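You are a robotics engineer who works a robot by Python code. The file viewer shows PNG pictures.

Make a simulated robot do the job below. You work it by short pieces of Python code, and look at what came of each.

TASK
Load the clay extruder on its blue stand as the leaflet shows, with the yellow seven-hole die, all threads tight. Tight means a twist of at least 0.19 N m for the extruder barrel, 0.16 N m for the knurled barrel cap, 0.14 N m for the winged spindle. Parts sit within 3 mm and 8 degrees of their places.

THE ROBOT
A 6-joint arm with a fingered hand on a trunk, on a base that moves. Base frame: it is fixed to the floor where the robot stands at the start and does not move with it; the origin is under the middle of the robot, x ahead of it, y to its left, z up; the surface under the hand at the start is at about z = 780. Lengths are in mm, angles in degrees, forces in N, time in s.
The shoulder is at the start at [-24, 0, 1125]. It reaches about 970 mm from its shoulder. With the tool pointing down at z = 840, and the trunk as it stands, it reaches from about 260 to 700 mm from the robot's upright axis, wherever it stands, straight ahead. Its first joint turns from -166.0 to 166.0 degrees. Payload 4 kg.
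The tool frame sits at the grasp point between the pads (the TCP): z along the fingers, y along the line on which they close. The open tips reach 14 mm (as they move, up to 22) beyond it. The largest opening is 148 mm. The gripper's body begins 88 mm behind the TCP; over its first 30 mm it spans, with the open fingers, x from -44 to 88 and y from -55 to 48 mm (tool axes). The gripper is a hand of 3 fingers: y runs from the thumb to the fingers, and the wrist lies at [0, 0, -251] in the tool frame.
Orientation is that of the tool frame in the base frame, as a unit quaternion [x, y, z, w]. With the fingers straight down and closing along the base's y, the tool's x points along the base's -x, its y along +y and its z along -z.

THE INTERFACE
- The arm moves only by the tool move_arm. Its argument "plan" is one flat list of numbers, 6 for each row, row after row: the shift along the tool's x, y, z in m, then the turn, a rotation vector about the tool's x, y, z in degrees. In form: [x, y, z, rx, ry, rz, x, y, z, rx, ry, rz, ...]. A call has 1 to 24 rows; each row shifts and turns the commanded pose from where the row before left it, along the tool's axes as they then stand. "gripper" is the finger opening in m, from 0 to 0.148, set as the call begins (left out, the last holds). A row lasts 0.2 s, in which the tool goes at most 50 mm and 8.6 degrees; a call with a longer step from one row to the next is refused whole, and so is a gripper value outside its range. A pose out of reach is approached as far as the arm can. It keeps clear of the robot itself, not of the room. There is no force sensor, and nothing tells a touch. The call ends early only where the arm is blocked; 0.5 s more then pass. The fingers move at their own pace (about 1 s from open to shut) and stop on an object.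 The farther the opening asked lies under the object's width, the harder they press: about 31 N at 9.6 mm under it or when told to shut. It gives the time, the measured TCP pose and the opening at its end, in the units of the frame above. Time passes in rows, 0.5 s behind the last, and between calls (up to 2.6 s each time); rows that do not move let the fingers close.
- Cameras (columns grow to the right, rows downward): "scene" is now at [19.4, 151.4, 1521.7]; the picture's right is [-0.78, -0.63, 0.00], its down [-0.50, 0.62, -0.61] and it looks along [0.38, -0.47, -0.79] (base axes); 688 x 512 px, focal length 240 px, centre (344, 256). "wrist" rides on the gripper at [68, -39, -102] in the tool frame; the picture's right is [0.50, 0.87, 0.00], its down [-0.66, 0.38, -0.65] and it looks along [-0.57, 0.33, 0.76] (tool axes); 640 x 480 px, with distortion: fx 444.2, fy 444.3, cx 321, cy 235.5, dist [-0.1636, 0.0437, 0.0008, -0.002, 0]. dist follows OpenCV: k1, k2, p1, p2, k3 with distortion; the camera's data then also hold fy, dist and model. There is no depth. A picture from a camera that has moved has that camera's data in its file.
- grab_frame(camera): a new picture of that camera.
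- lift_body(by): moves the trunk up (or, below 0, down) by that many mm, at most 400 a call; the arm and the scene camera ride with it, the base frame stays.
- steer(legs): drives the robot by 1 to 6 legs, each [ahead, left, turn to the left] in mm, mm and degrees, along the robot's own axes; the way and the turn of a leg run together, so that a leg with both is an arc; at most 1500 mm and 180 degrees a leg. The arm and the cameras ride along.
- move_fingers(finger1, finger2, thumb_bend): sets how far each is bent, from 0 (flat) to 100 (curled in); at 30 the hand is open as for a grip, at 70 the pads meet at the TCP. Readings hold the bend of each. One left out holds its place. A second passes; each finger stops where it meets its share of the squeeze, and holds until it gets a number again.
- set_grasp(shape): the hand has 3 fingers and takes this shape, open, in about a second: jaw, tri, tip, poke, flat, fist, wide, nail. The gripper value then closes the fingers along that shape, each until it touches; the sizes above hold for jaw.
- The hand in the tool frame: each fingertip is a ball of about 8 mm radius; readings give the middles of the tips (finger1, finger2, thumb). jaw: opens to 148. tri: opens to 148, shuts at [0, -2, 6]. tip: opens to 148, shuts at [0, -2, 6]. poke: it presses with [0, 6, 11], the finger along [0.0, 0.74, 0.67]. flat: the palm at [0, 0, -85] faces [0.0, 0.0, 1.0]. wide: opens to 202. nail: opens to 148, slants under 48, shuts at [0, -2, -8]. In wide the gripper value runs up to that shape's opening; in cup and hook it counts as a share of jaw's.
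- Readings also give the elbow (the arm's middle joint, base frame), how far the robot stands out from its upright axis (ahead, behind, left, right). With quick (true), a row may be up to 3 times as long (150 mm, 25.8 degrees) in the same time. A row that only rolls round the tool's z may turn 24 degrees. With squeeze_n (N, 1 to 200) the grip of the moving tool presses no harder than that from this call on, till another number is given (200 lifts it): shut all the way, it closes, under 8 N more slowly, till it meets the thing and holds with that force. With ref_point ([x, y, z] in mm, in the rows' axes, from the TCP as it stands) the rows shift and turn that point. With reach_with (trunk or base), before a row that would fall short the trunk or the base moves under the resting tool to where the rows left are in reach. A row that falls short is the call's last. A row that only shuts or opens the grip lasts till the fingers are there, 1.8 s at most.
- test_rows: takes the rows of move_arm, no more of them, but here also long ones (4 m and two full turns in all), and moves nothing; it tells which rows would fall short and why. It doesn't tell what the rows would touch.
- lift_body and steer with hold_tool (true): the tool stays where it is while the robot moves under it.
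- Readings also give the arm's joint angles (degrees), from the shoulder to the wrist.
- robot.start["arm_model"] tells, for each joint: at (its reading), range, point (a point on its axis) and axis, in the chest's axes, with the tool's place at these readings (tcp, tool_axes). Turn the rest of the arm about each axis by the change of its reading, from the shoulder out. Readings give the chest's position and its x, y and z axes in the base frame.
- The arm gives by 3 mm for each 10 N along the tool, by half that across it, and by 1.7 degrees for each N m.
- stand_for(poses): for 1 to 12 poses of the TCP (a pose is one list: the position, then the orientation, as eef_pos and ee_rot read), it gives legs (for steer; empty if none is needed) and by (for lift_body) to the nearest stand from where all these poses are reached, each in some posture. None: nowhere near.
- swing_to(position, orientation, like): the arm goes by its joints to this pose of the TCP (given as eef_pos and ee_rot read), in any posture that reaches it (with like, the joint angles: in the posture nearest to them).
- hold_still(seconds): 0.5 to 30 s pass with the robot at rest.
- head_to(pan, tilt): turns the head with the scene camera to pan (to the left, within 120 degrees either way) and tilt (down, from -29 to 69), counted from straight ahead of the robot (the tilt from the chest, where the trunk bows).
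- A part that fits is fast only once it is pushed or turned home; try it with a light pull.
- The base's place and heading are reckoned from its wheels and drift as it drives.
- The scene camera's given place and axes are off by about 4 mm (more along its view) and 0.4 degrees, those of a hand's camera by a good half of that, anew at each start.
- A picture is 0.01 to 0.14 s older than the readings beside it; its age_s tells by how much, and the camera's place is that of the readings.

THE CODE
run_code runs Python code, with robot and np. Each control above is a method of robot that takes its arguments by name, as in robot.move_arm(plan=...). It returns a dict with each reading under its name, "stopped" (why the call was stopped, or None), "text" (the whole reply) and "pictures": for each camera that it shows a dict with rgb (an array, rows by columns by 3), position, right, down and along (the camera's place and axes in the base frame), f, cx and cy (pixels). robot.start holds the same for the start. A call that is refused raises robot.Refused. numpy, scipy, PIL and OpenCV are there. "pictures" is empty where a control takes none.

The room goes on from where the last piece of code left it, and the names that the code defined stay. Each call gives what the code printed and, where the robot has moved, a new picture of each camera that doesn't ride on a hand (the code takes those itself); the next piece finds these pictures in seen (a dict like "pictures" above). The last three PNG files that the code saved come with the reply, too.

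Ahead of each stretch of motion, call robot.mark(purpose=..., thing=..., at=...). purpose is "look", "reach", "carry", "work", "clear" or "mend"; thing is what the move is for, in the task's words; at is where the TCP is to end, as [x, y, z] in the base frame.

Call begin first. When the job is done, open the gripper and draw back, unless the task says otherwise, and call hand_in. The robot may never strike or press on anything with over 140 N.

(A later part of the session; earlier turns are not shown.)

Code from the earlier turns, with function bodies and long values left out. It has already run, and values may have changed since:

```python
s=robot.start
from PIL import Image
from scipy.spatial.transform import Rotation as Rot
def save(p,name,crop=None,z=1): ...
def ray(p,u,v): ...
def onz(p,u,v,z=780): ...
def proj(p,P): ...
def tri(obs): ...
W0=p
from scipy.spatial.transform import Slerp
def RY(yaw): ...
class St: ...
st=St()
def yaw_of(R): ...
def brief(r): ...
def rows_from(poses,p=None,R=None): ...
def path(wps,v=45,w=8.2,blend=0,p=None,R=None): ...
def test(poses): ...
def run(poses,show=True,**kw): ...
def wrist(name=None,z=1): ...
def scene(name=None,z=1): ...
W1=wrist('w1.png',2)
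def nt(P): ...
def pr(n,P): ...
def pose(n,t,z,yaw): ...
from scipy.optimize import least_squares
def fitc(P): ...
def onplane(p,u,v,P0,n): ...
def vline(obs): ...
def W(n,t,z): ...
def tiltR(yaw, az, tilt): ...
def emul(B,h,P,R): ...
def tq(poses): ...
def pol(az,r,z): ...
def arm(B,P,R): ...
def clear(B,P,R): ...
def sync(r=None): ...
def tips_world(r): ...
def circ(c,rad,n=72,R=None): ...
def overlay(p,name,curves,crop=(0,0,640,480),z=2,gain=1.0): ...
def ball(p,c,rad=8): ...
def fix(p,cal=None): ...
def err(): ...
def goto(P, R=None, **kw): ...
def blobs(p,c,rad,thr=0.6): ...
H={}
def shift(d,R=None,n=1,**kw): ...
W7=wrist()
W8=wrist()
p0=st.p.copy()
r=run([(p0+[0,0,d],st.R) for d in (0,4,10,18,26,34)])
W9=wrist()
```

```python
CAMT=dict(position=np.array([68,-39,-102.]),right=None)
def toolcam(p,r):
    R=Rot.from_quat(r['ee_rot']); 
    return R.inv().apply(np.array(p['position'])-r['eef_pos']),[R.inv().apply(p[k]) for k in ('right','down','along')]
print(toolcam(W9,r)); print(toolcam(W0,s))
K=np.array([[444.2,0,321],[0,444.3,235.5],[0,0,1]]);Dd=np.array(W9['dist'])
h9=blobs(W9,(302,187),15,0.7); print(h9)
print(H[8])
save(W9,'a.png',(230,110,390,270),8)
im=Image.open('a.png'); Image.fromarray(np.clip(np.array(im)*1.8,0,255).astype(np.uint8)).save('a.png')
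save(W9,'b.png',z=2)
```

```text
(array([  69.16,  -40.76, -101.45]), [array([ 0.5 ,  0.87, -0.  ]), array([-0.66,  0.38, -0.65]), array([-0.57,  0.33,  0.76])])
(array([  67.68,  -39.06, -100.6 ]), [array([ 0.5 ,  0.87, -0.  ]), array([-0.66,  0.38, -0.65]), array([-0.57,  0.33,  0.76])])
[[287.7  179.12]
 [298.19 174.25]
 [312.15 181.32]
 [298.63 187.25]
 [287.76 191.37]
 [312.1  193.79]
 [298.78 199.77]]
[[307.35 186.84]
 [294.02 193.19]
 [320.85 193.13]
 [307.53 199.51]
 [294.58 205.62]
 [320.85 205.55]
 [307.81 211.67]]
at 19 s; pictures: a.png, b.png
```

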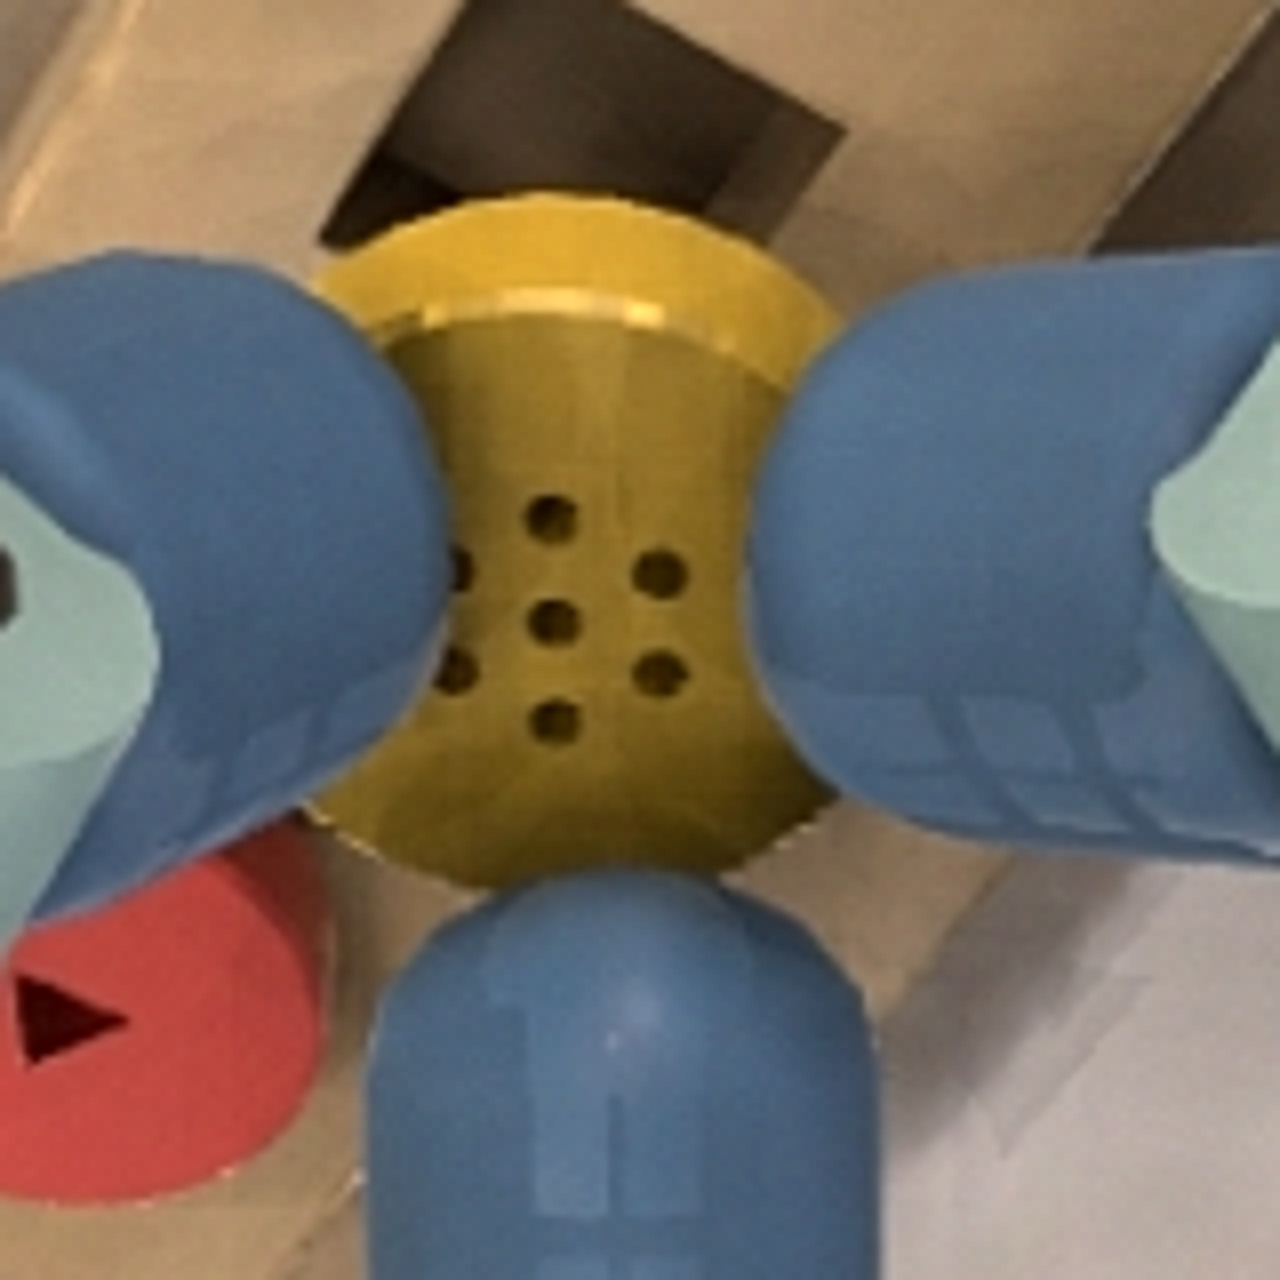

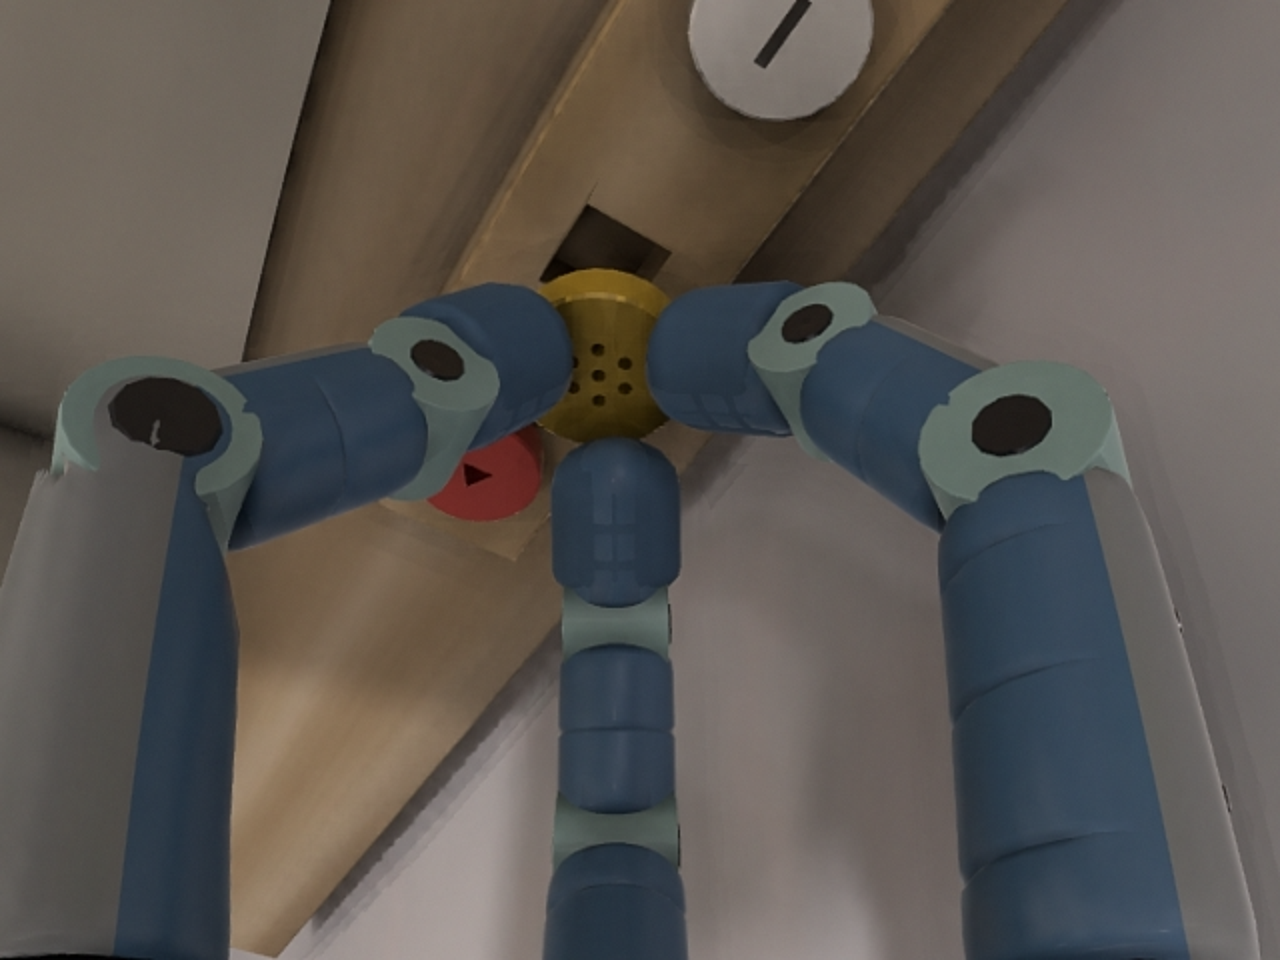

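```python
from scipy.ndimage import map_coordinates, gaussian_filter
Mt=np.mean([np.array(toolcam(a,b)[1]) for a,b in ((W9,r),(W0,s))],axis=0); u_,_,v_=np.linalg.svd(Mt); Mt=u_@v_
def tc(p,cal=None):
    q=dict(p); q['position']=np.array([68,-39,-102.]); q['right'],q['down'],q['along']=Mt; return fix(q,cal)
def edges(p,P,half=3,chan=None,sig=0.7,sign=0):
    """sub-pixel edge near each projected point of the curve P, along the curve's normal"""
    img=p['rgb'].astype(float); q=proj(p,P); t=np.gradient(q,axis=0); t/=np.linalg.norm(t,axis=1)[:,None]; nrm=np.c_[t[:,1],-t[:,0]]
    ss=np.arange(-half,half+.01,0.1); out=[];S=[]
    ch=[gaussian_filter(img[...,k],sig) for k in range(3)] if chan is None else [gaussian_filter(img@np.array(chan,float),sig)]
    for a,n in zip(q,nrm):
        X=a+ss[:,None]*n; g=0
        for c in ch:
            v=map_coordinates(c,[X[:,1],X[:,0]],order=3,prefilter=False,mode='nearest'); d=np.gradient(v,0.1)
            g=g+(d**2 if not sign else np.clip(d*sign,0,None)**2)
        i=np.argmax(g)
        if 0<i<len(ss)-1: out.append(X[i]);S.append(np.sqrt(g[i]))
    return np.array(out),np.array(S)
def arc(c,rad,a0,a1,n=20,R=None):
    a=np.radians(np.linspace(a0,a1,n)); P=np.c_[rad*np.cos(a),rad*np.sin(a),0*a]
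    return (R.apply(P) if R is not None else P)+np.array(c)
def rayplane(p,uv,c,n):
    out=[]
    for u,v in uv:
        o,d=ray(p,u,v); out.append(o+d*((c-o)@n)/(d@n))
    return np.array(out)
def cres(p,uv,c,n,rad): return np.linalg.norm(rayplane(p,uv,c,n)-c,axis=1)-rad
def axis(a,b,sg=1): n=np.array([np.tan(np.radians(a)),np.tan(np.radians(b)),sg]); return n/np.linalg.norm(n)
def Rax(n): return Rot.align_vectors([n],[[0,0,np.sign(n[2])]])[0]
for nm,p,c0 in (('W7',W7,None),('W8',W8,None)):
    q=tc(p); hh=H[int(nm[1])]; P=rayplane(q,hh,np.array([0,0,6.5]),np.array([0,0,1.])); c=P.mean(0); print(nm,c,np.linalg.norm(P-c,axis=1))
    e,_=edges(q,arc(c,14.3,70,230,40),chan=[1,0.3,-1.3]); print('far r',np.median(cres(q,e,c,np.array([0,0,1.]),0)))
q=tc(W9); hh=h9[[1,2,3,5,6]]
def f(x):
    c=x[:3];n=axis(*x[3:5]); P=rayplane(q,hh,c,n); d=np.linalg.norm(P-c,axis=1)
    return np.r_[(d[[0,1,3,4]]-4.62)*3,(P[2]-c)*3,cres(q,e1,c,n,14.3),cres(q,e2,c+8*n,n,14.3)]
e1=np.array([[305,808],[340,835],[380,860],[440,882],[760,865],[800,832],[835,797]])/8+[230,110]-.5
e2=np.array([[320,280],[380,238],[460,204],[560,190],[660,202],[760,245],[830,308]])/8+[230,110]-.5
o=least_squares(f,[0,0,7,0,0]); print(o.x,np.round(o.fun,2))
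```

```text
W7 [-1.81 -0.9   6.5 ] [4.66 4.67 4.7  0.02 4.71 4.63 4.67]
far r 13.666079794672056
W8 [-1.19 -0.41  6.5 ] [4.62 4.63 4.64 0.02 4.63 4.62 4.65]
far r 13.584818778398564
[-2.04 -3.12 12.17  0.45  1.93] [ 0.31  0.2   0.29  0.65 -0.3  -0.25  0.01 -0.23 -0.21 -0.13 -0.27 -0.04
 -0.38 -0.55 -0.17 -0.1   0.06  0.19  0.24  0.15 -0.18]
at 19 s; pictures: none, as the robot has not moved
```

```python
q8=tc(W8); c8=np.array([-1.19,-0.41,6.5]); z1=np.array([0,0,1.])
en,_=edges(q8,arc(c8+[0,0,8],14,-65,5,20),half=4,chan=[1,0.3,-1.6],sign=0); 
for th in (6,7,8,9): print(th,np.round(cres(q8,en,c8+[0,0,th],z1,0),1))
def f(x):
    c=x[:3];n=axis(*x[3:5]); P=rayplane(q,hh,c,n); d=np.linalg.norm(P-c,axis=1)
    return np.r_[(d[[0,1,3,4]]-4.63)*3,(P[2]-c)*3,cres(q,e1,c,n,13.6),cres(q,e2,c+8*n,n,np.median(cres(q8,en,c8+[0,0,8],z1,0)))]
o=least_squares(f,[0,0,7,0,0]); print(o.x,np.round(o.fun,2))
dT=o.x.copy()
overlay(q,'a.png',[(circ(dT[:3],13.6,R=Rax(axis(*dT[3:]))),'cyan')]+[(ball(q,np.array(c)),'red') for c in r['fingertips']],crop=(230,110,390,290),z=6,gain=1.8)
```

```text
6 [15.  14.9 15.  15.1 15.  15.  15.1 15.1 15.1 15.2 15.2 15.2 15.2 15.1
 15.1 15.1 15.  15.  15.  14.9]
7 [14.5 14.5 14.5 14.6 14.5 14.5 14.5 14.5 14.6 14.6 14.6 14.6 14.6 14.6
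 14.6 14.6 14.5 14.5 14.5 14.5]
8 [14.1 14.  14.1 14.1 14.  14.  14.  14.  14.  14.  14.  14.  14.1 14.
 14.  14.  13.9 14.  14.1 14. ]
9 [13.7 13.6 13.6 13.6 13.5 13.5 13.5 13.5 13.5 13.5 13.5 13.5 13.5 13.4
 13.5 13.5 13.4 13.5 13.6 13.5]
[-0.64 -3.84  9.82 -0.47  2.75] [-0.07  0.09  0.03 -0.01 -0.09 -0.12  0.01  0.01  0.    0.05 -0.11  0.2
 -0.08 -0.2  -0.18 -0.14  0.01  0.13  0.2   0.14 -0.15]
at 19 s; pictures: a.png
```

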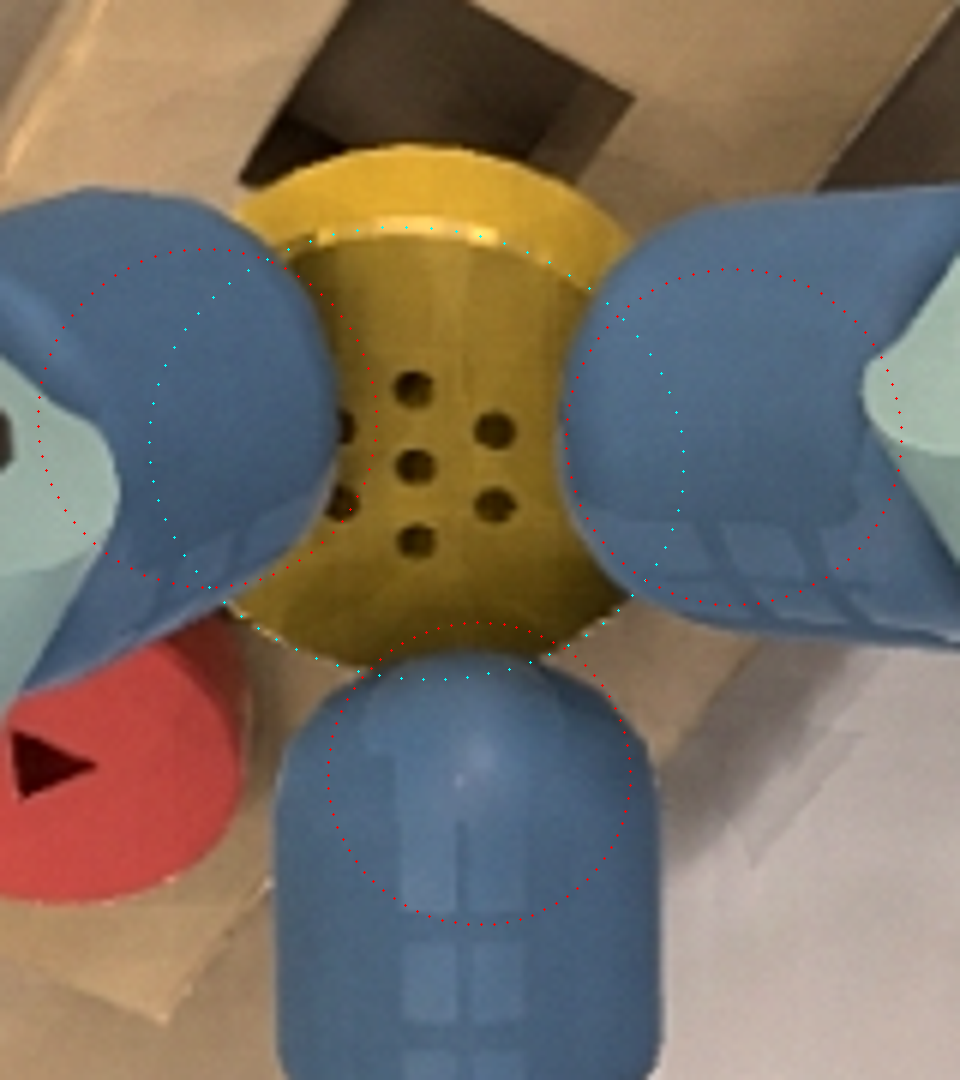

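```python
r=robot.hold_still(seconds=2); st.last=r; brief(r)
W10=wrist(); print(blobs(W10,(302,187),15,0.7))
```

```text
t 20.9 pos [558.4, -595.1, 850.0] yaw -104.8 z [0.0, 0.0, -1.0] gap 22.4 stop None
   cmd [ 557.7 -594.5  851.2] err [ 0.7 -0.6 -1.2] roterr [0.   0.   0.21] J [28.7, 58.4, 0.0, 56.2, 4.3, 58.7, -16.1] tips [[12.1, 6.8, 3.9], [-12.8, 6.7, 4.2], [0.8, -15.5, 3.6]]
[[287.69 179.35]
 [298.28 174.33]
 [312.08 181.29]
 [298.67 187.28]
 [287.75 191.36]
 [312.01 193.87]
 [298.67 199.79]]
at 21 s; pictures: scene
```

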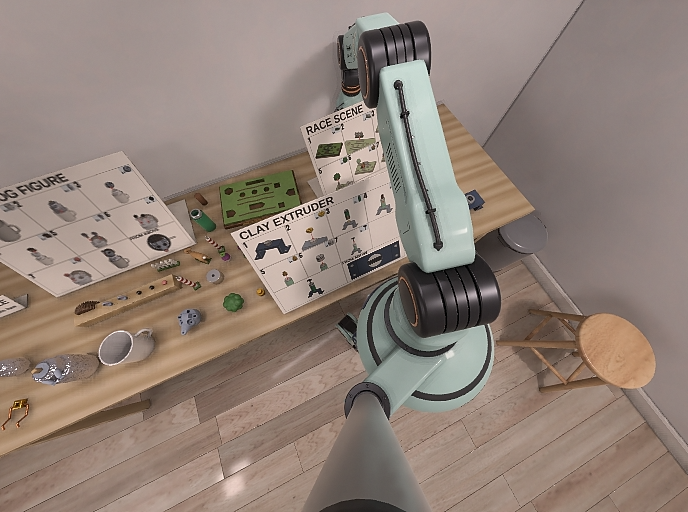

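```python
def flow(wps,v=40,w=8.0,blend=1.0,ramp=1.5,p=None,R=None):
    p=st.p if p is None else p; R=st.R if R is None else R
    P=[np.array(p,float)]+[np.array(a,float) for a,b in wps]; Rs=[R]+[b for a,b in wps]
    T=[0]
    for i in range(1,len(P)):
        T.append(T[-1]+max(np.linalg.norm(P[i]-P[i-1])/v,np.degrees((Rs[i-1].inv()*Rs[i]).magnitude())/w,1e-6))
    T=np.array(T);L=T[-1];n=max(int(np.ceil(L+ramp)),2)
    k=np.arange(n)+0.5; sp=np.minimum(1,np.minimum(k,n-k)/max(ramp,1e-6)); ts=np.cumsum(sp)/sp.sum()*L
    sl=Slerp(T,Rot.concatenate(Rs));P=np.array(P)
    f=lambda t:np.array([np.interp(t,T,P[:,j]) for j in range(3)])
    out=[]
    for t in ts:
        t=min(t,L);h=min(blend,t,L-t)
        q=np.mean([f(t+x) for x in np.linspace(-h,h,9)],axis=0) if h>0 else f(t)
        out.append((q,sl(t)))
    return out
ps=flow([([556,-595,1115],RY(-105)),([330,-650,1115],RY(-125)),([84,-707,960],RY(-150))],v=42,blend=1.0)
print(len(ps)); test(ps)
r=run(ps)
W11=wrist('a.png',2); print(blobs(W11,(302,187),15,0.7))
```

```text
21
every row is in reach
fingertips at the last pose, as now bent (base frame): [[98.0, -708.0, 956.0], [76.0, -720.0, 956.0], [76.0, -694.0, 956.0]]
t 25.5 pos [82.4, -708.1, 960.8] yaw -149.9 z [0.004, 0.001, -1.0] gap 22.3 stop None
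   cmd [  84. -707.  960.] err [-1.6 -1.1  0.8] roterr [ 0.06 -0.22  0.13] J [77.0, 23.6, 0.0, 113.6, 11.6, 41.7, -25.9] tips [[12.1, 6.8, 3.9], [-13.4, 6.3, 4.0], [0.8, -15.5, 3.6]]
[[293.41 176.26]
 [311.75 182.35]
 [298.46 188.23]
 [287.53 193.81]
 [311.49 194.99]
 [298.44 200.29]]
at 25 s; pictures: scene, a.png
```

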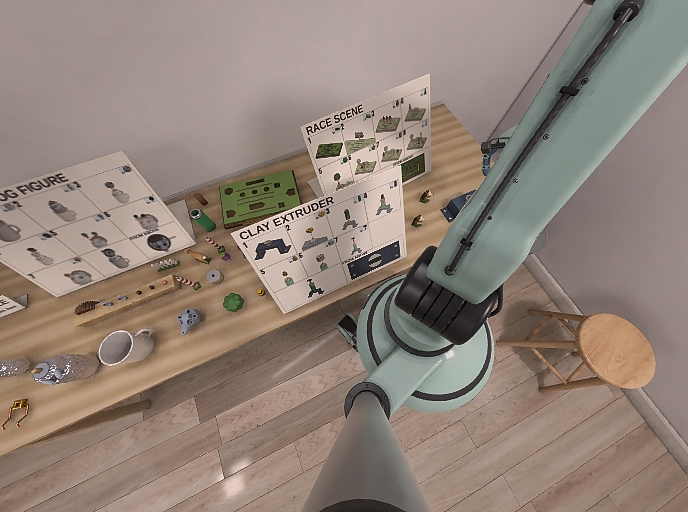

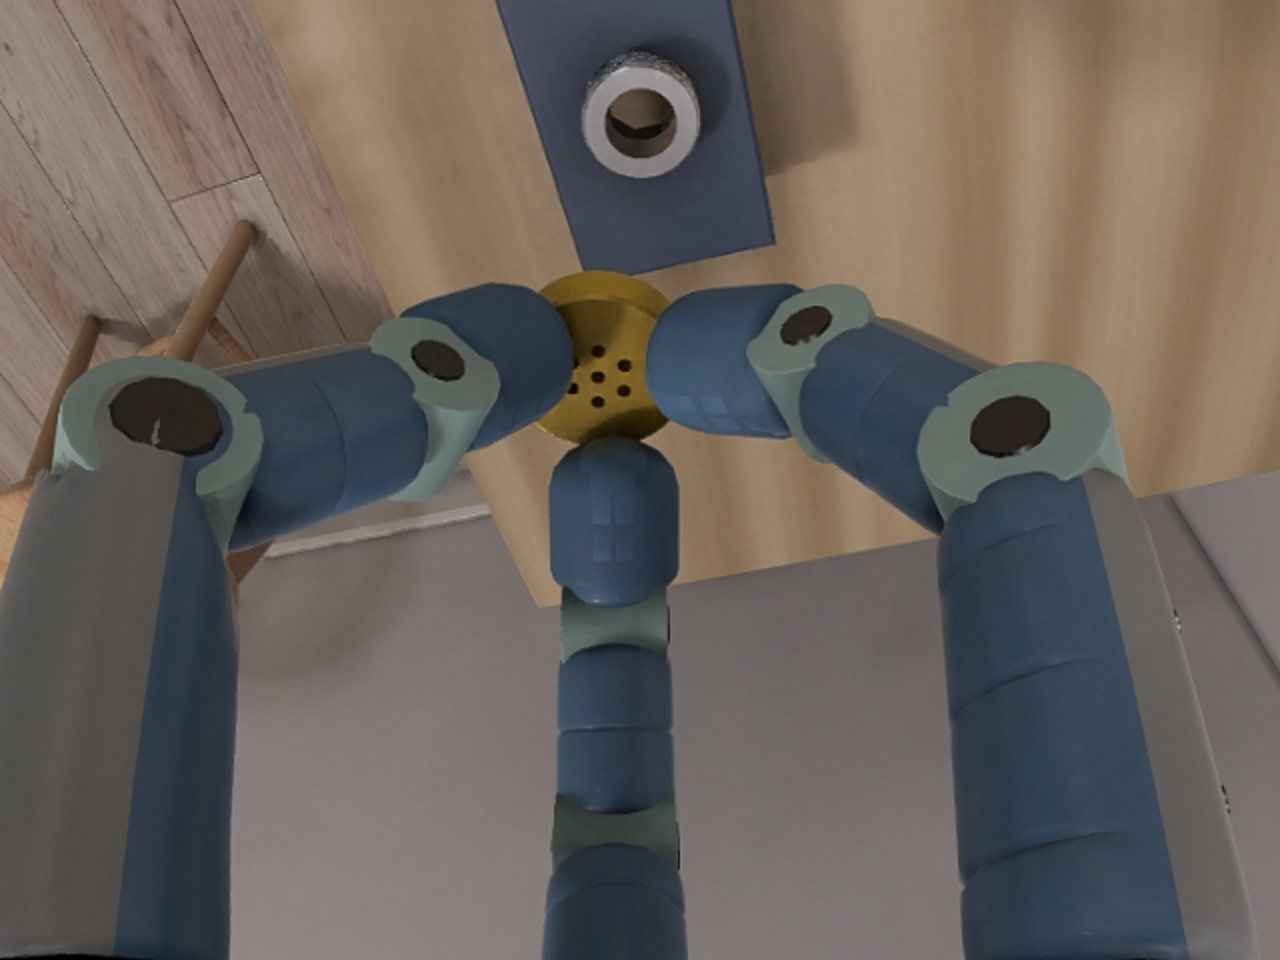

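```python
def shot(name=None,z=2):
    p=wrist(name,z); r=st.last
    M=np.c_[p['right'],p['down'],p['along']]; R=Rot.from_matrix(M@Mt)
    pc=np.array(p['position'])-R.apply([68,-39,-102.])
    p['R']=R; p['tcp_cam']=pc; p['tcp_read']=np.array(r['eef_pos']); p['tcp_cmd']=st.p.copy(); p['Rcmd']=st.R; p['tips']=np.array(r['fingertips'])
    p['tcp']=(pc+p['tcp_read'])/2
    return p
def wc(p,cal=None):
    q=dict(p); q['position']=p['tcp']+p['R'].apply([68,-39,-102.]); return fix(q,cal)
W11=shot(); print(W11['tcp_cam'],W11['tcp_read'],W11['tcp_cmd'])
X,e=tri([(fix(W1),80+314/8-.5,80+757/8-.5),(wc(W11),320,60.5)]); print(X,e)
def fitring(p,c,rad,a0=0,a1=360,n=60,half=3,it=2,**kw):
    c=np.array(c,float)
    for i in range(it):
        e,S=edges(p,arc(c,rad,a0,a1,n),half=half,**kw); P=rayplane(p,e,c,z1)
        o=least_squares(lambda x:np.linalg.norm(P[:,:2]-x[:2],axis=1)-x[2],[c[0],c[1],rad],loss='soft_l1',f_scale=0.1)
        c[:2]=o.x[:2];rad=o.x[2];half=min(half,2)
    return c,rad,np.median(np.abs(o.fun)),e
q=wc(W11)
for z in (X[2]-5,X[2],X[2]+5):
    c=onz(q,320,60.5,z); sc=(q['position'][2]-z)/(q['position'][2]-840)
    print(fitring(q,c,9*sc)[:3],fitring(q,c,15*sc,a0=160,a1=320)[:3])
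c,ri,_,_=fitring(q,X,8.7); c2,ro,_,_=fitring(q,X,14.5,a0=160,a1=320)
overlay(q,'a.png',[(circ(c,ri),'red'),(circ(c,ro),'cyan'),(circ(c-[0,0,12],ro),'lime')],crop=(260,0,400,140),z=8)
```

```text
[  82.34 -707.37  959.79] [  82.4 -708.1  960.8] [  84. -707.  960.]
[  88.04 -703.67  849.57] [array([0.1, 0. ]), array([-0.1,  0. ])]
(array([  86.93, -705.63,  844.57]), np.float64(8.936968930294439), np.float64(0.03593563344123307)) (array([  87.02, -705.41,  844.57]), np.float64(14.315947054718844), np.float64(0.04446557051869959))
(array([  87.77, -704.15,  849.57]), np.float64(8.7316992844841), np.float64(0.035113606959414234)) (array([  87.87, -703.94,  849.57]), np.float64(13.987788441849654), np.float64(0.04351130290450467))
(array([  88.62, -702.68,  854.57]), np.float64(8.526434786297964), np.float64(0.03429004767924848)) (array([  88.71, -702.46,  854.57]), np.float64(13.659620041520892), np.float64(0.04249236031008152))
at 25 s; pictures: a.png
```

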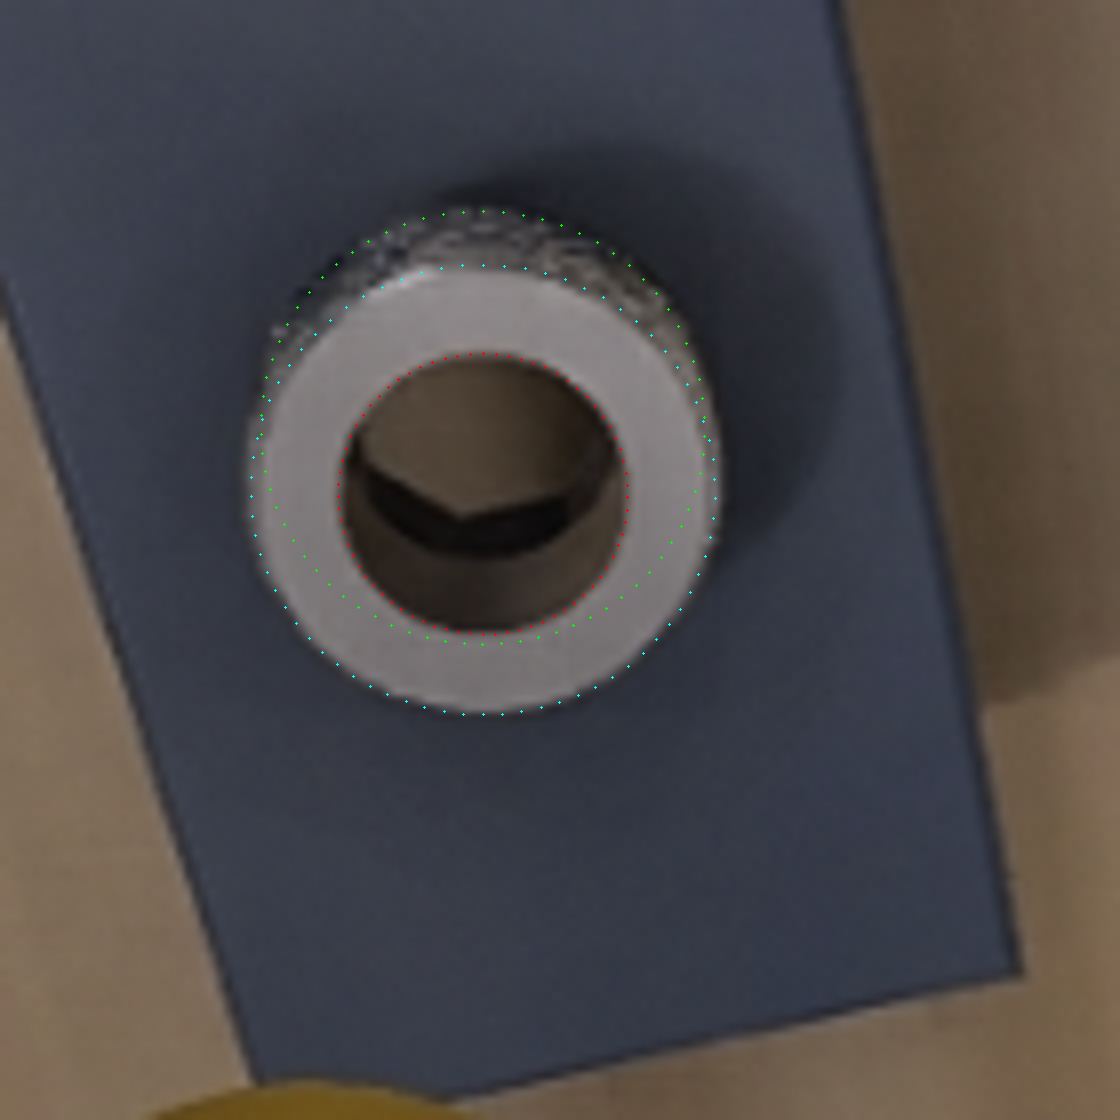

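```python
def fitdie(p,x0,show=None):
    q=tc(p); x=np.array(x0,float)
    for it in range(2):
        c=x[:3];n=axis(*x[3:5]);Rn=Rax(n)
        ea,_=edges(q,arc(c,13.6,182,208,10,Rn),half=2.5,chan=[1,0.3,-1.6]); eb,_=edges(q,arc(c,13.6,95,118,10,Rn),half=2.5,chan=[1,0.3,-1.6])
        e1=np.r_[ea,eb]; e2,_=edges(q,arc(c+8*n,14,-75,15,30,Rn),half=2.5,chan=[1,0.3,-1.6])
        pred=proj(q,np.r_[[c],arc(c,4.63,-30,150,4,Rn)]); hh=[]
        for a in pred:
            b=blobs(q,np.round(a),6,0.72)
            if len(b): b=b[np.argmin(np.linalg.norm(b-a,axis=1))]; hh.append(b)
        hh=np.array(hh)
        def f(x):
            c=x[:3];n=axis(*x[3:5]); P=rayplane(q,hh,c,n); d=np.linalg.norm(P-c,axis=1)
            return np.r_[(d[1:]-4.63)*3,(P[0]-c)*3,cres(q,e1,c,n,13.6),cres(q,e2,c+8*n,n,14.0)]
        o=least_squares(f,x,loss='soft_l1',f_scale=0.1); x=o.x
    if show: overlay(q,show,[(circ(x[:3],13.6,R=Rax(axis(*x[3:]))),'cyan'),(circ(x[:3]+8*axis(*x[3:]),14,R=Rax(axis(*x[3:]))),'lime')],crop=(220,60,390,250),z=6,gain=1.4)
    return x,np.std(o.fun)
print('W8',fitdie(W8,[-1.2,-.4,6.5,0,0]),'W7',fitdie(W7,[-1.8,-.9,6.5,0,0]))
print(fitdie(W9,dT),fitdie(W10,dT)); dT2,sd=fitdie(W11,dT,'a.png'); print(dT2,sd)
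```

```text
W8 (array([-1.15, -0.42,  6.45,  0.75, -1.56]), np.float64(0.08077447130580218)) W7 (array([-1.23, -1.17,  5.64,  0.02, -1.77]), np.float64(0.0568247845675749))
(array([-0.91, -3.71, 10.27,  0.44,  2.07]), np.float64(0.15294641508459944)) (array([-0.92, -3.7 , 10.27,  0.52,  1.89]), np.float64(0.17306663710822992))
[-1.27 -3.62 10.29 -0.46  2.07] 0.15961205078992166
at 25 s; pictures: a.png
```

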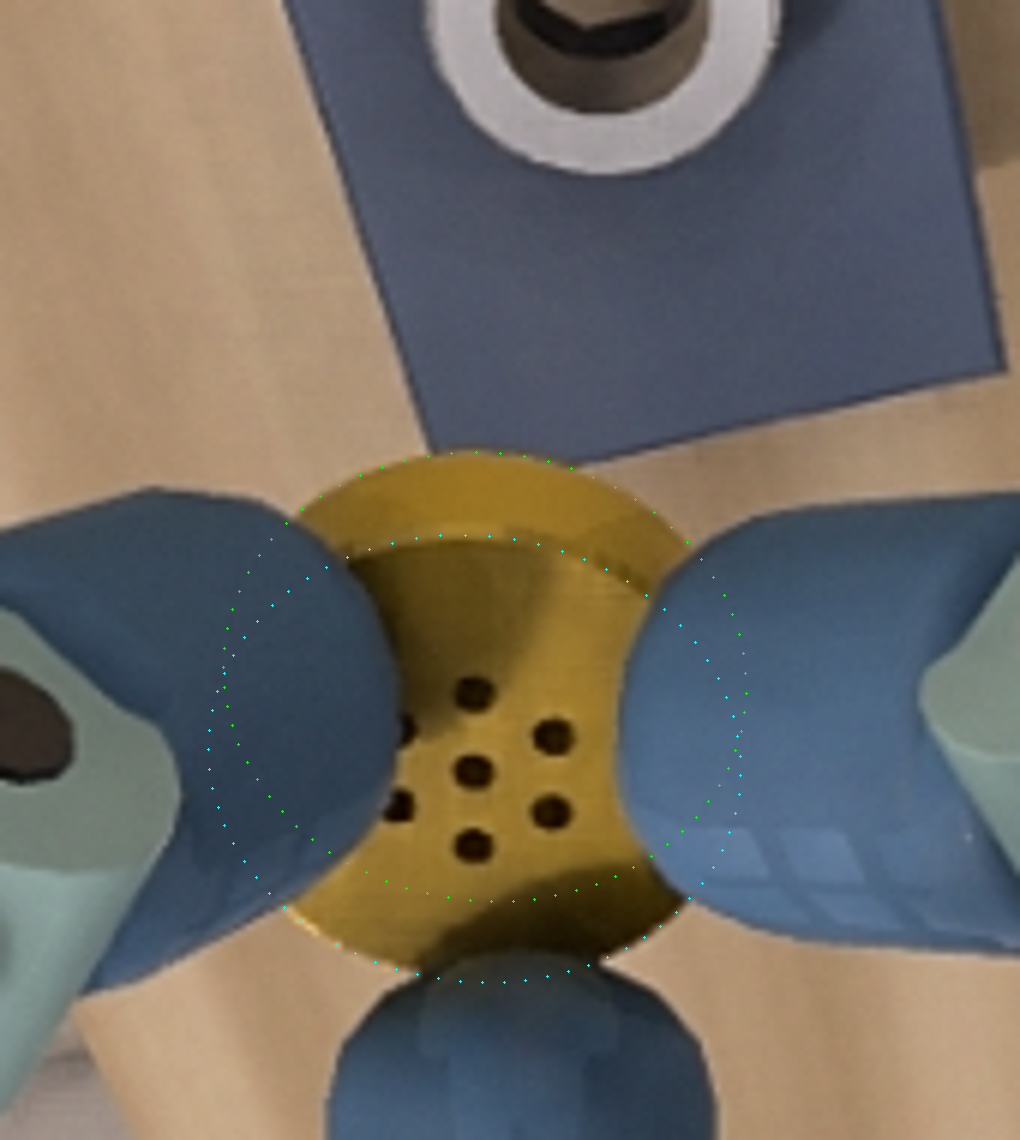

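```python
neck=np.array([87.8,-704.1,849.6])
nD=axis(-0.5,2.7); Rd=RY(-150)*Rax(nD).inv(); print(Rd.apply(nD))
dtop=dT2[:3]
tgt=neck+[0,0,42]-Rd.apply(dtop)
r=run(flow([(tgt+[0.8,0.5,0],Rd)],v=20))
W12=shot(); print(W12['tcp_cam'],W12['tcp_read'],W12['tcp_cmd'])
q=wc(W12); c,ri,m,_=fitring(q,neck,8.73,half=6); print(c,ri,m)
overlay(q,'a.png',[(circ(c,ri),'red'),(circ(c,14),'cyan')],crop=(220,40,390,250),z=5)
print(fitdie(W12,dT2))
```

```text
[-0. -0. -1.]
t 26.8 pos [90.8, -705.4, 902.0] yaw -149.7 z [-0.02, 0.044, -0.999] gap 22.3 stop None
   cmd [  91.7 -706.6  901.7] err [-0.9  1.2  0.3] roterr [-0.05  0.23  0.27] J [74.5, 31.3, 0.0, 112.6, 11.3, 37.5, -24.1] tips [[12.1, 6.8, 3.9], [-13.4, 6.3, 4.0], [0.8, -15.5, 3.6]]
[  90.35 -705.63  901.68] [  90.8 -705.4  902. ] [  91.67 -706.56  901.71]
[  88.75 -704.01  849.6 ] 8.716398752457414 0.02391926746464179
(array([-1.16, -3.69, 10.09, -0.21,  2.3 ]), np.float64(0.14893414870484464))
at 27 s; pictures: scene, a.png
```

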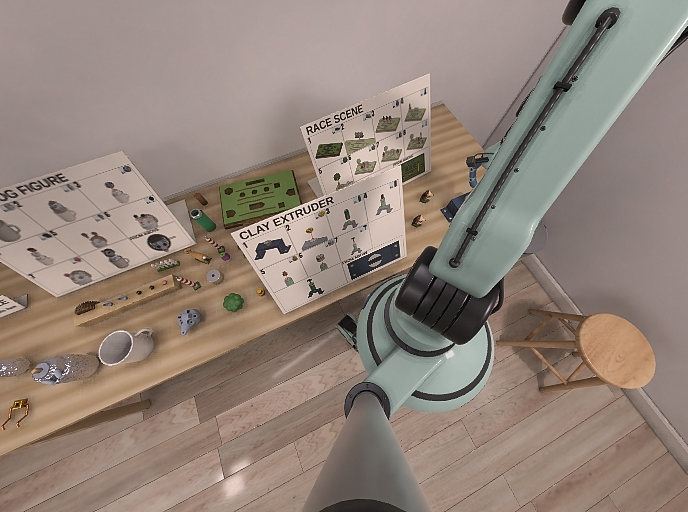

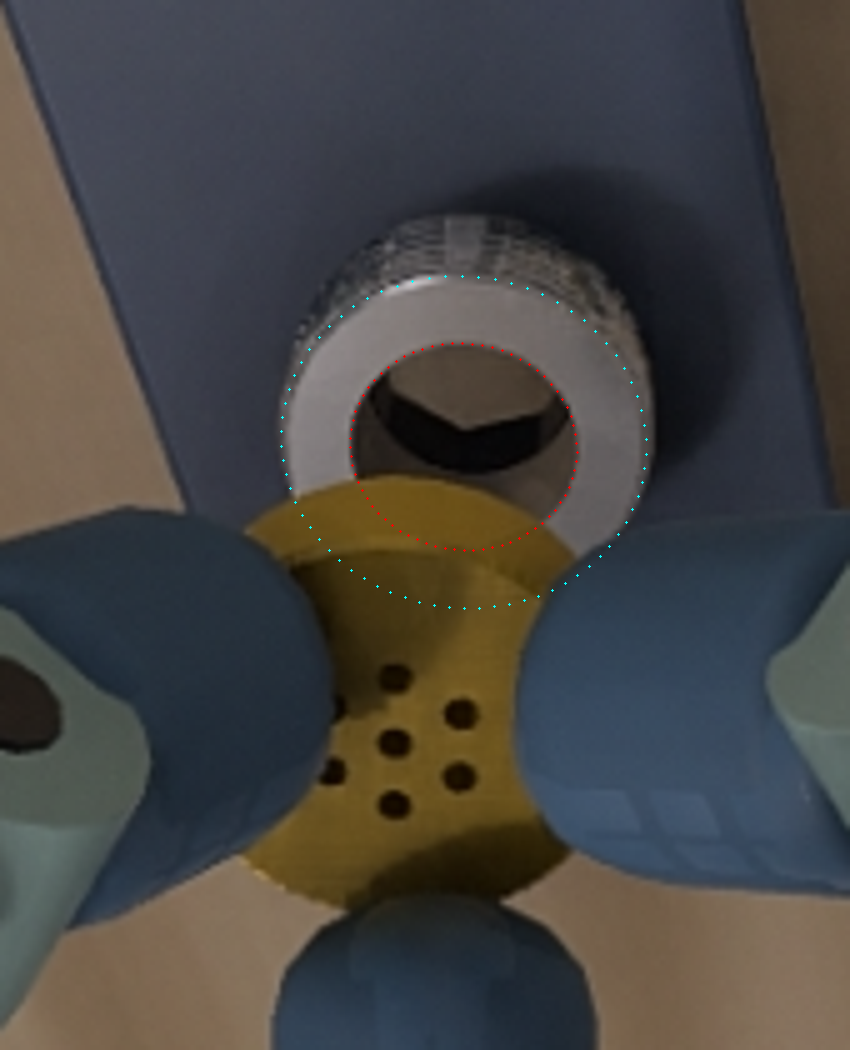

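```python
d=fitdie(W12,dT2)[0]; dw=W12['tcp']+W12['R'].apply(d[:3]); off=c-dw; print(dw,off)
r=shift([off[0],off[1],off[2]+21],n=3)
W13=shot(); print(W13['tcp_cam'],W13['tcp_read'],W13['tcp_cmd'])
q=wc(W13); d=fitdie(W13,dT2)[0]; dw=W13['tcp']+W13['R'].apply(d[:3]); print(d,dw)
overlay(q,'a.png',[(circ(c,8.73),'red'),(circ(c,14),'cyan'),(circ(c-[0,0,12],14.3),'lime')],crop=(220,60,390,250),z=6,gain=1.4)
```

```text
[  87.49 -702.49  891.94] [  1.25  -1.52 -42.34]
t 27.9 pos [91.1, -707.8, 879.4] yaw -149.8 z [-0.021, 0.046, -0.999] gap 22.3 stop None
   cmd [  92.9 -708.1  880.4] err [-1.8  0.3 -1. ] roterr [0.06 0.26 0.16] J [74.1, 34.0, 0.0, 112.4, 12.1, 35.0, -24.6] tips [[12.1, 6.8, 3.9], [-13.4, 6.3, 4.0], [0.8, -15.5, 3.6]]
[  92.3  -706.7   879.72] [  91.1 -707.8  879.4] [  92.93 -708.07  880.38]
[-1.07 -3.73  9.94 -0.38  2.35] [  88.69 -704.13  869.81]
at 28 s; pictures: scene, a.png
```

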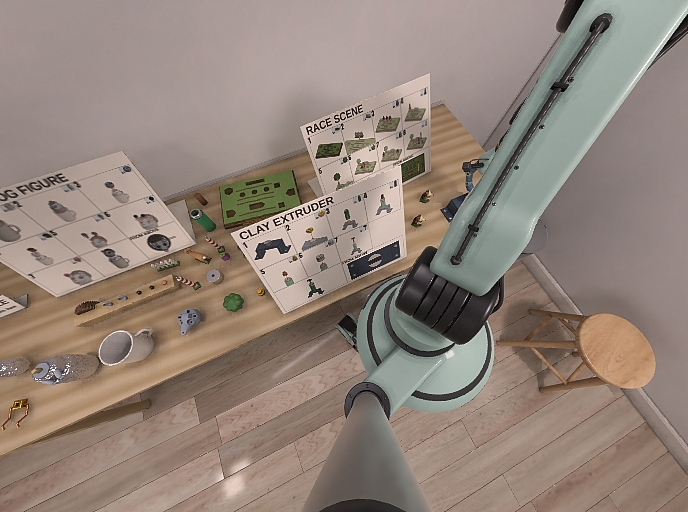

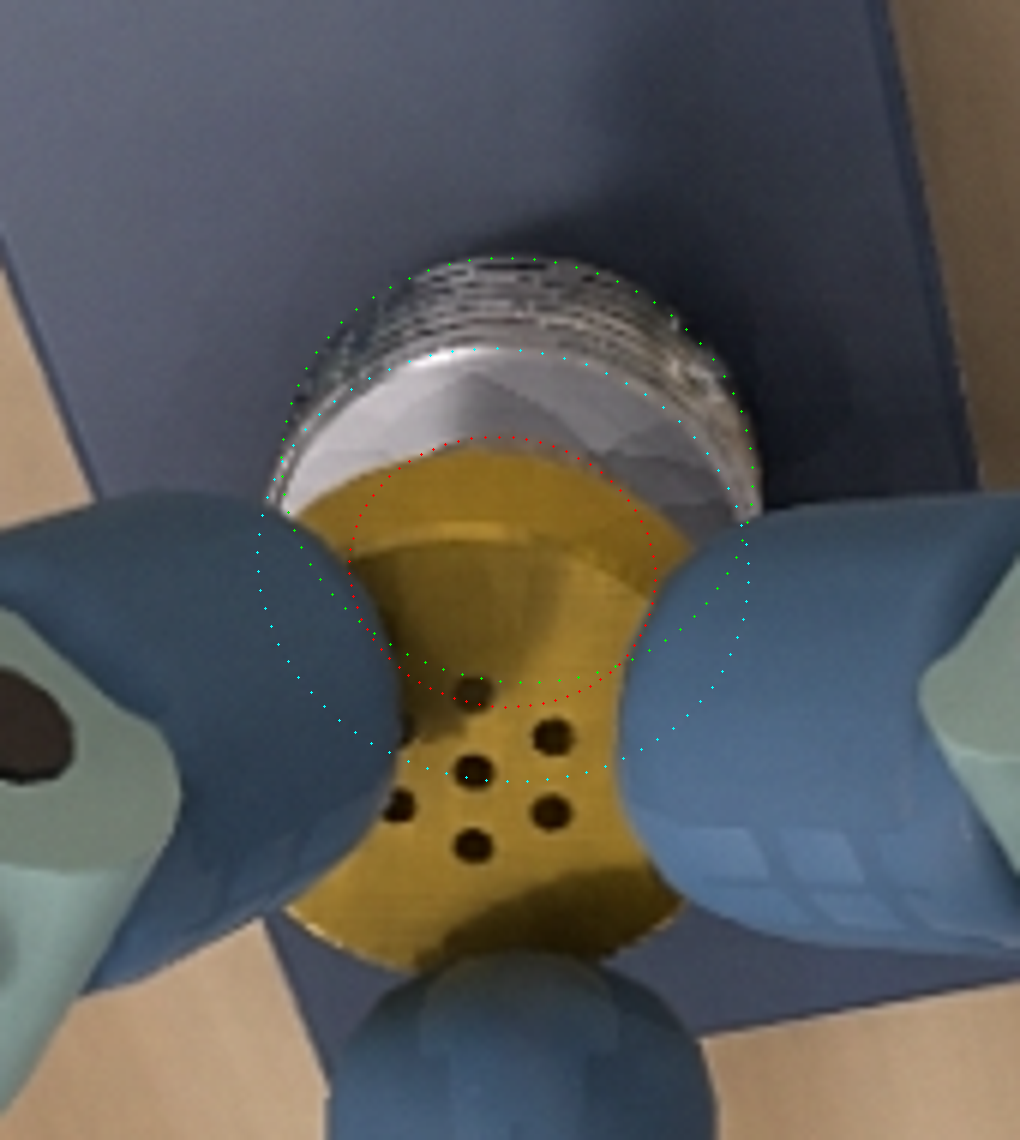

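```python
p0=st.p.copy()
r=run([(p0+[0.3,-0.2,-d],st.R) for d in (2,5,8,11,13)])
W14=shot(); print(W14['tcp_cam'],W14['tcp_read'],W14['tcp_cmd'])
q=wc(W14); d=fitdie(W14,dT2)[0]; dw=W14['tcp']+W14['R'].apply(d[:3]); print(d,dw)
overlay(q,'a.png',[(circ(c,14),'cyan'),(circ(c-[0,0,12],14.3),'lime')],crop=(220,60,390,250),z=6,gain=1.4)
```

```text
t 29.1 pos [92.3, -709.1, 869.2] yaw -149.7 z [-0.023, 0.046, -0.999] gap 22.3 stop None
   cmd [  93.2 -708.3  867.4] err [-0.9 -0.8  1.8] roterr [0.03 0.37 0.28] J [73.9, 35.5, 0.0, 112.3, 12.5, 33.5, -24.9] tips [[12.1, 6.8, 3.9], [-13.4, 6.3, 4.0], [0.8, -15.5, 3.6]]
[  92.44 -707.89  868.86] [  92.3 -709.1  869.2] [  93.23 -708.27  867.38]
[-1.3  -3.83  9.83 -0.17  2.21] [  89.12 -705.42  859.39]
at 29 s; pictures: scene, a.png
```

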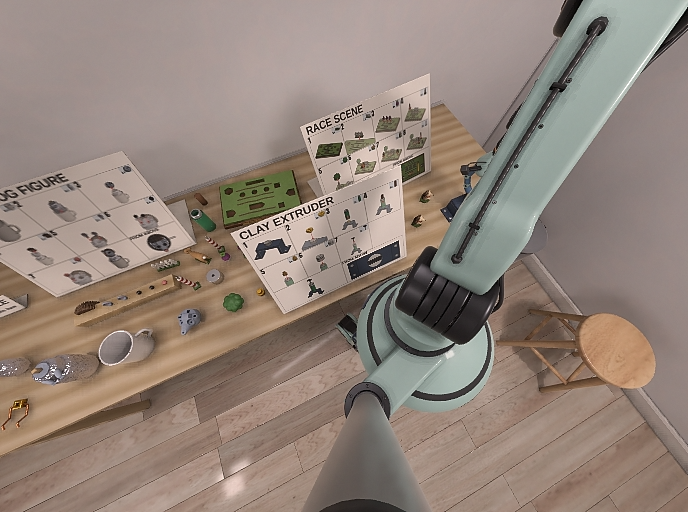

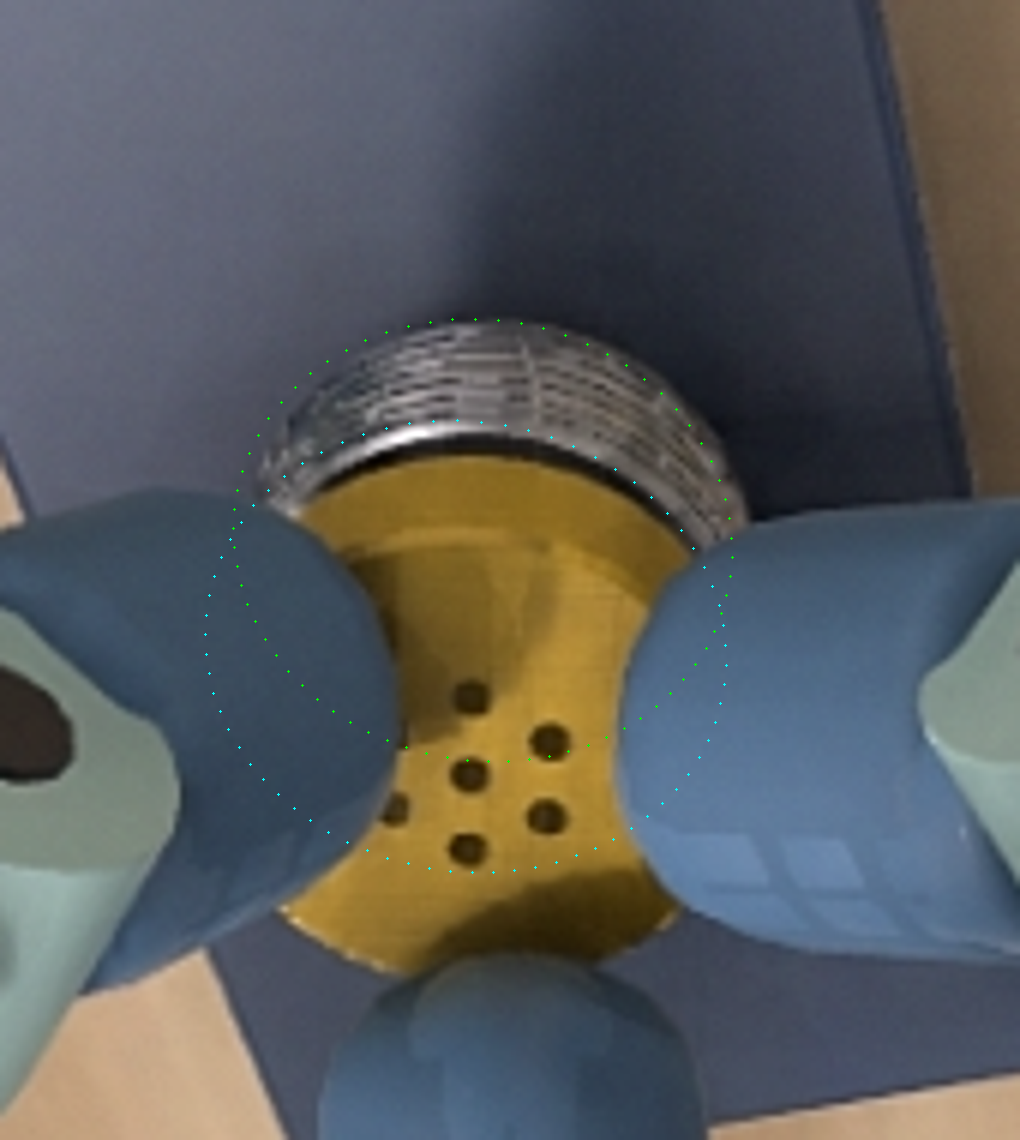

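```python
robot.mark(purpose='work',thing='yellow seven-hole die',at=[92.5,-708,867])
r=shift([0,0,-4.5],n=2)
W15=shot(); print(W15['tcp_cam'],W15['tcp_read'],W15['tcp_cmd'])
q=wc(W15); d=fitdie(W15,dT2)[0]; dw=W15['tcp']+W15['R'].apply(d[:3]); print(d,dw)
overlay(q,'a.png',[],crop=(220,60,390,250),z=6,gain=1.4)
```

```text
t 29.8 pos [92.0, -709.7, 863.3] yaw -149.7 z [-0.023, 0.046, -0.999] gap 22.2 stop None
   cmd [  93.2 -708.3  862.9] err [-1.2 -1.4  0.4] roterr [0.03 0.37 0.28] J [73.9, 36.2, 0.0, 112.2, 12.7, 33.0, -25.1] tips [[12.1, 6.8, 3.9], [-13.4, 6.3, 4.0], [0.1, -15.6, 4.8]]
[  90.73 -708.75  863.48] [  92.  -709.7  863.3] [  93.23 -708.27  862.88]
[-1.75 -3.69 10.49 -0.77  2.89] [  87.78 -706.46  853.09]
at 30 s; pictures: scene, a.png
```

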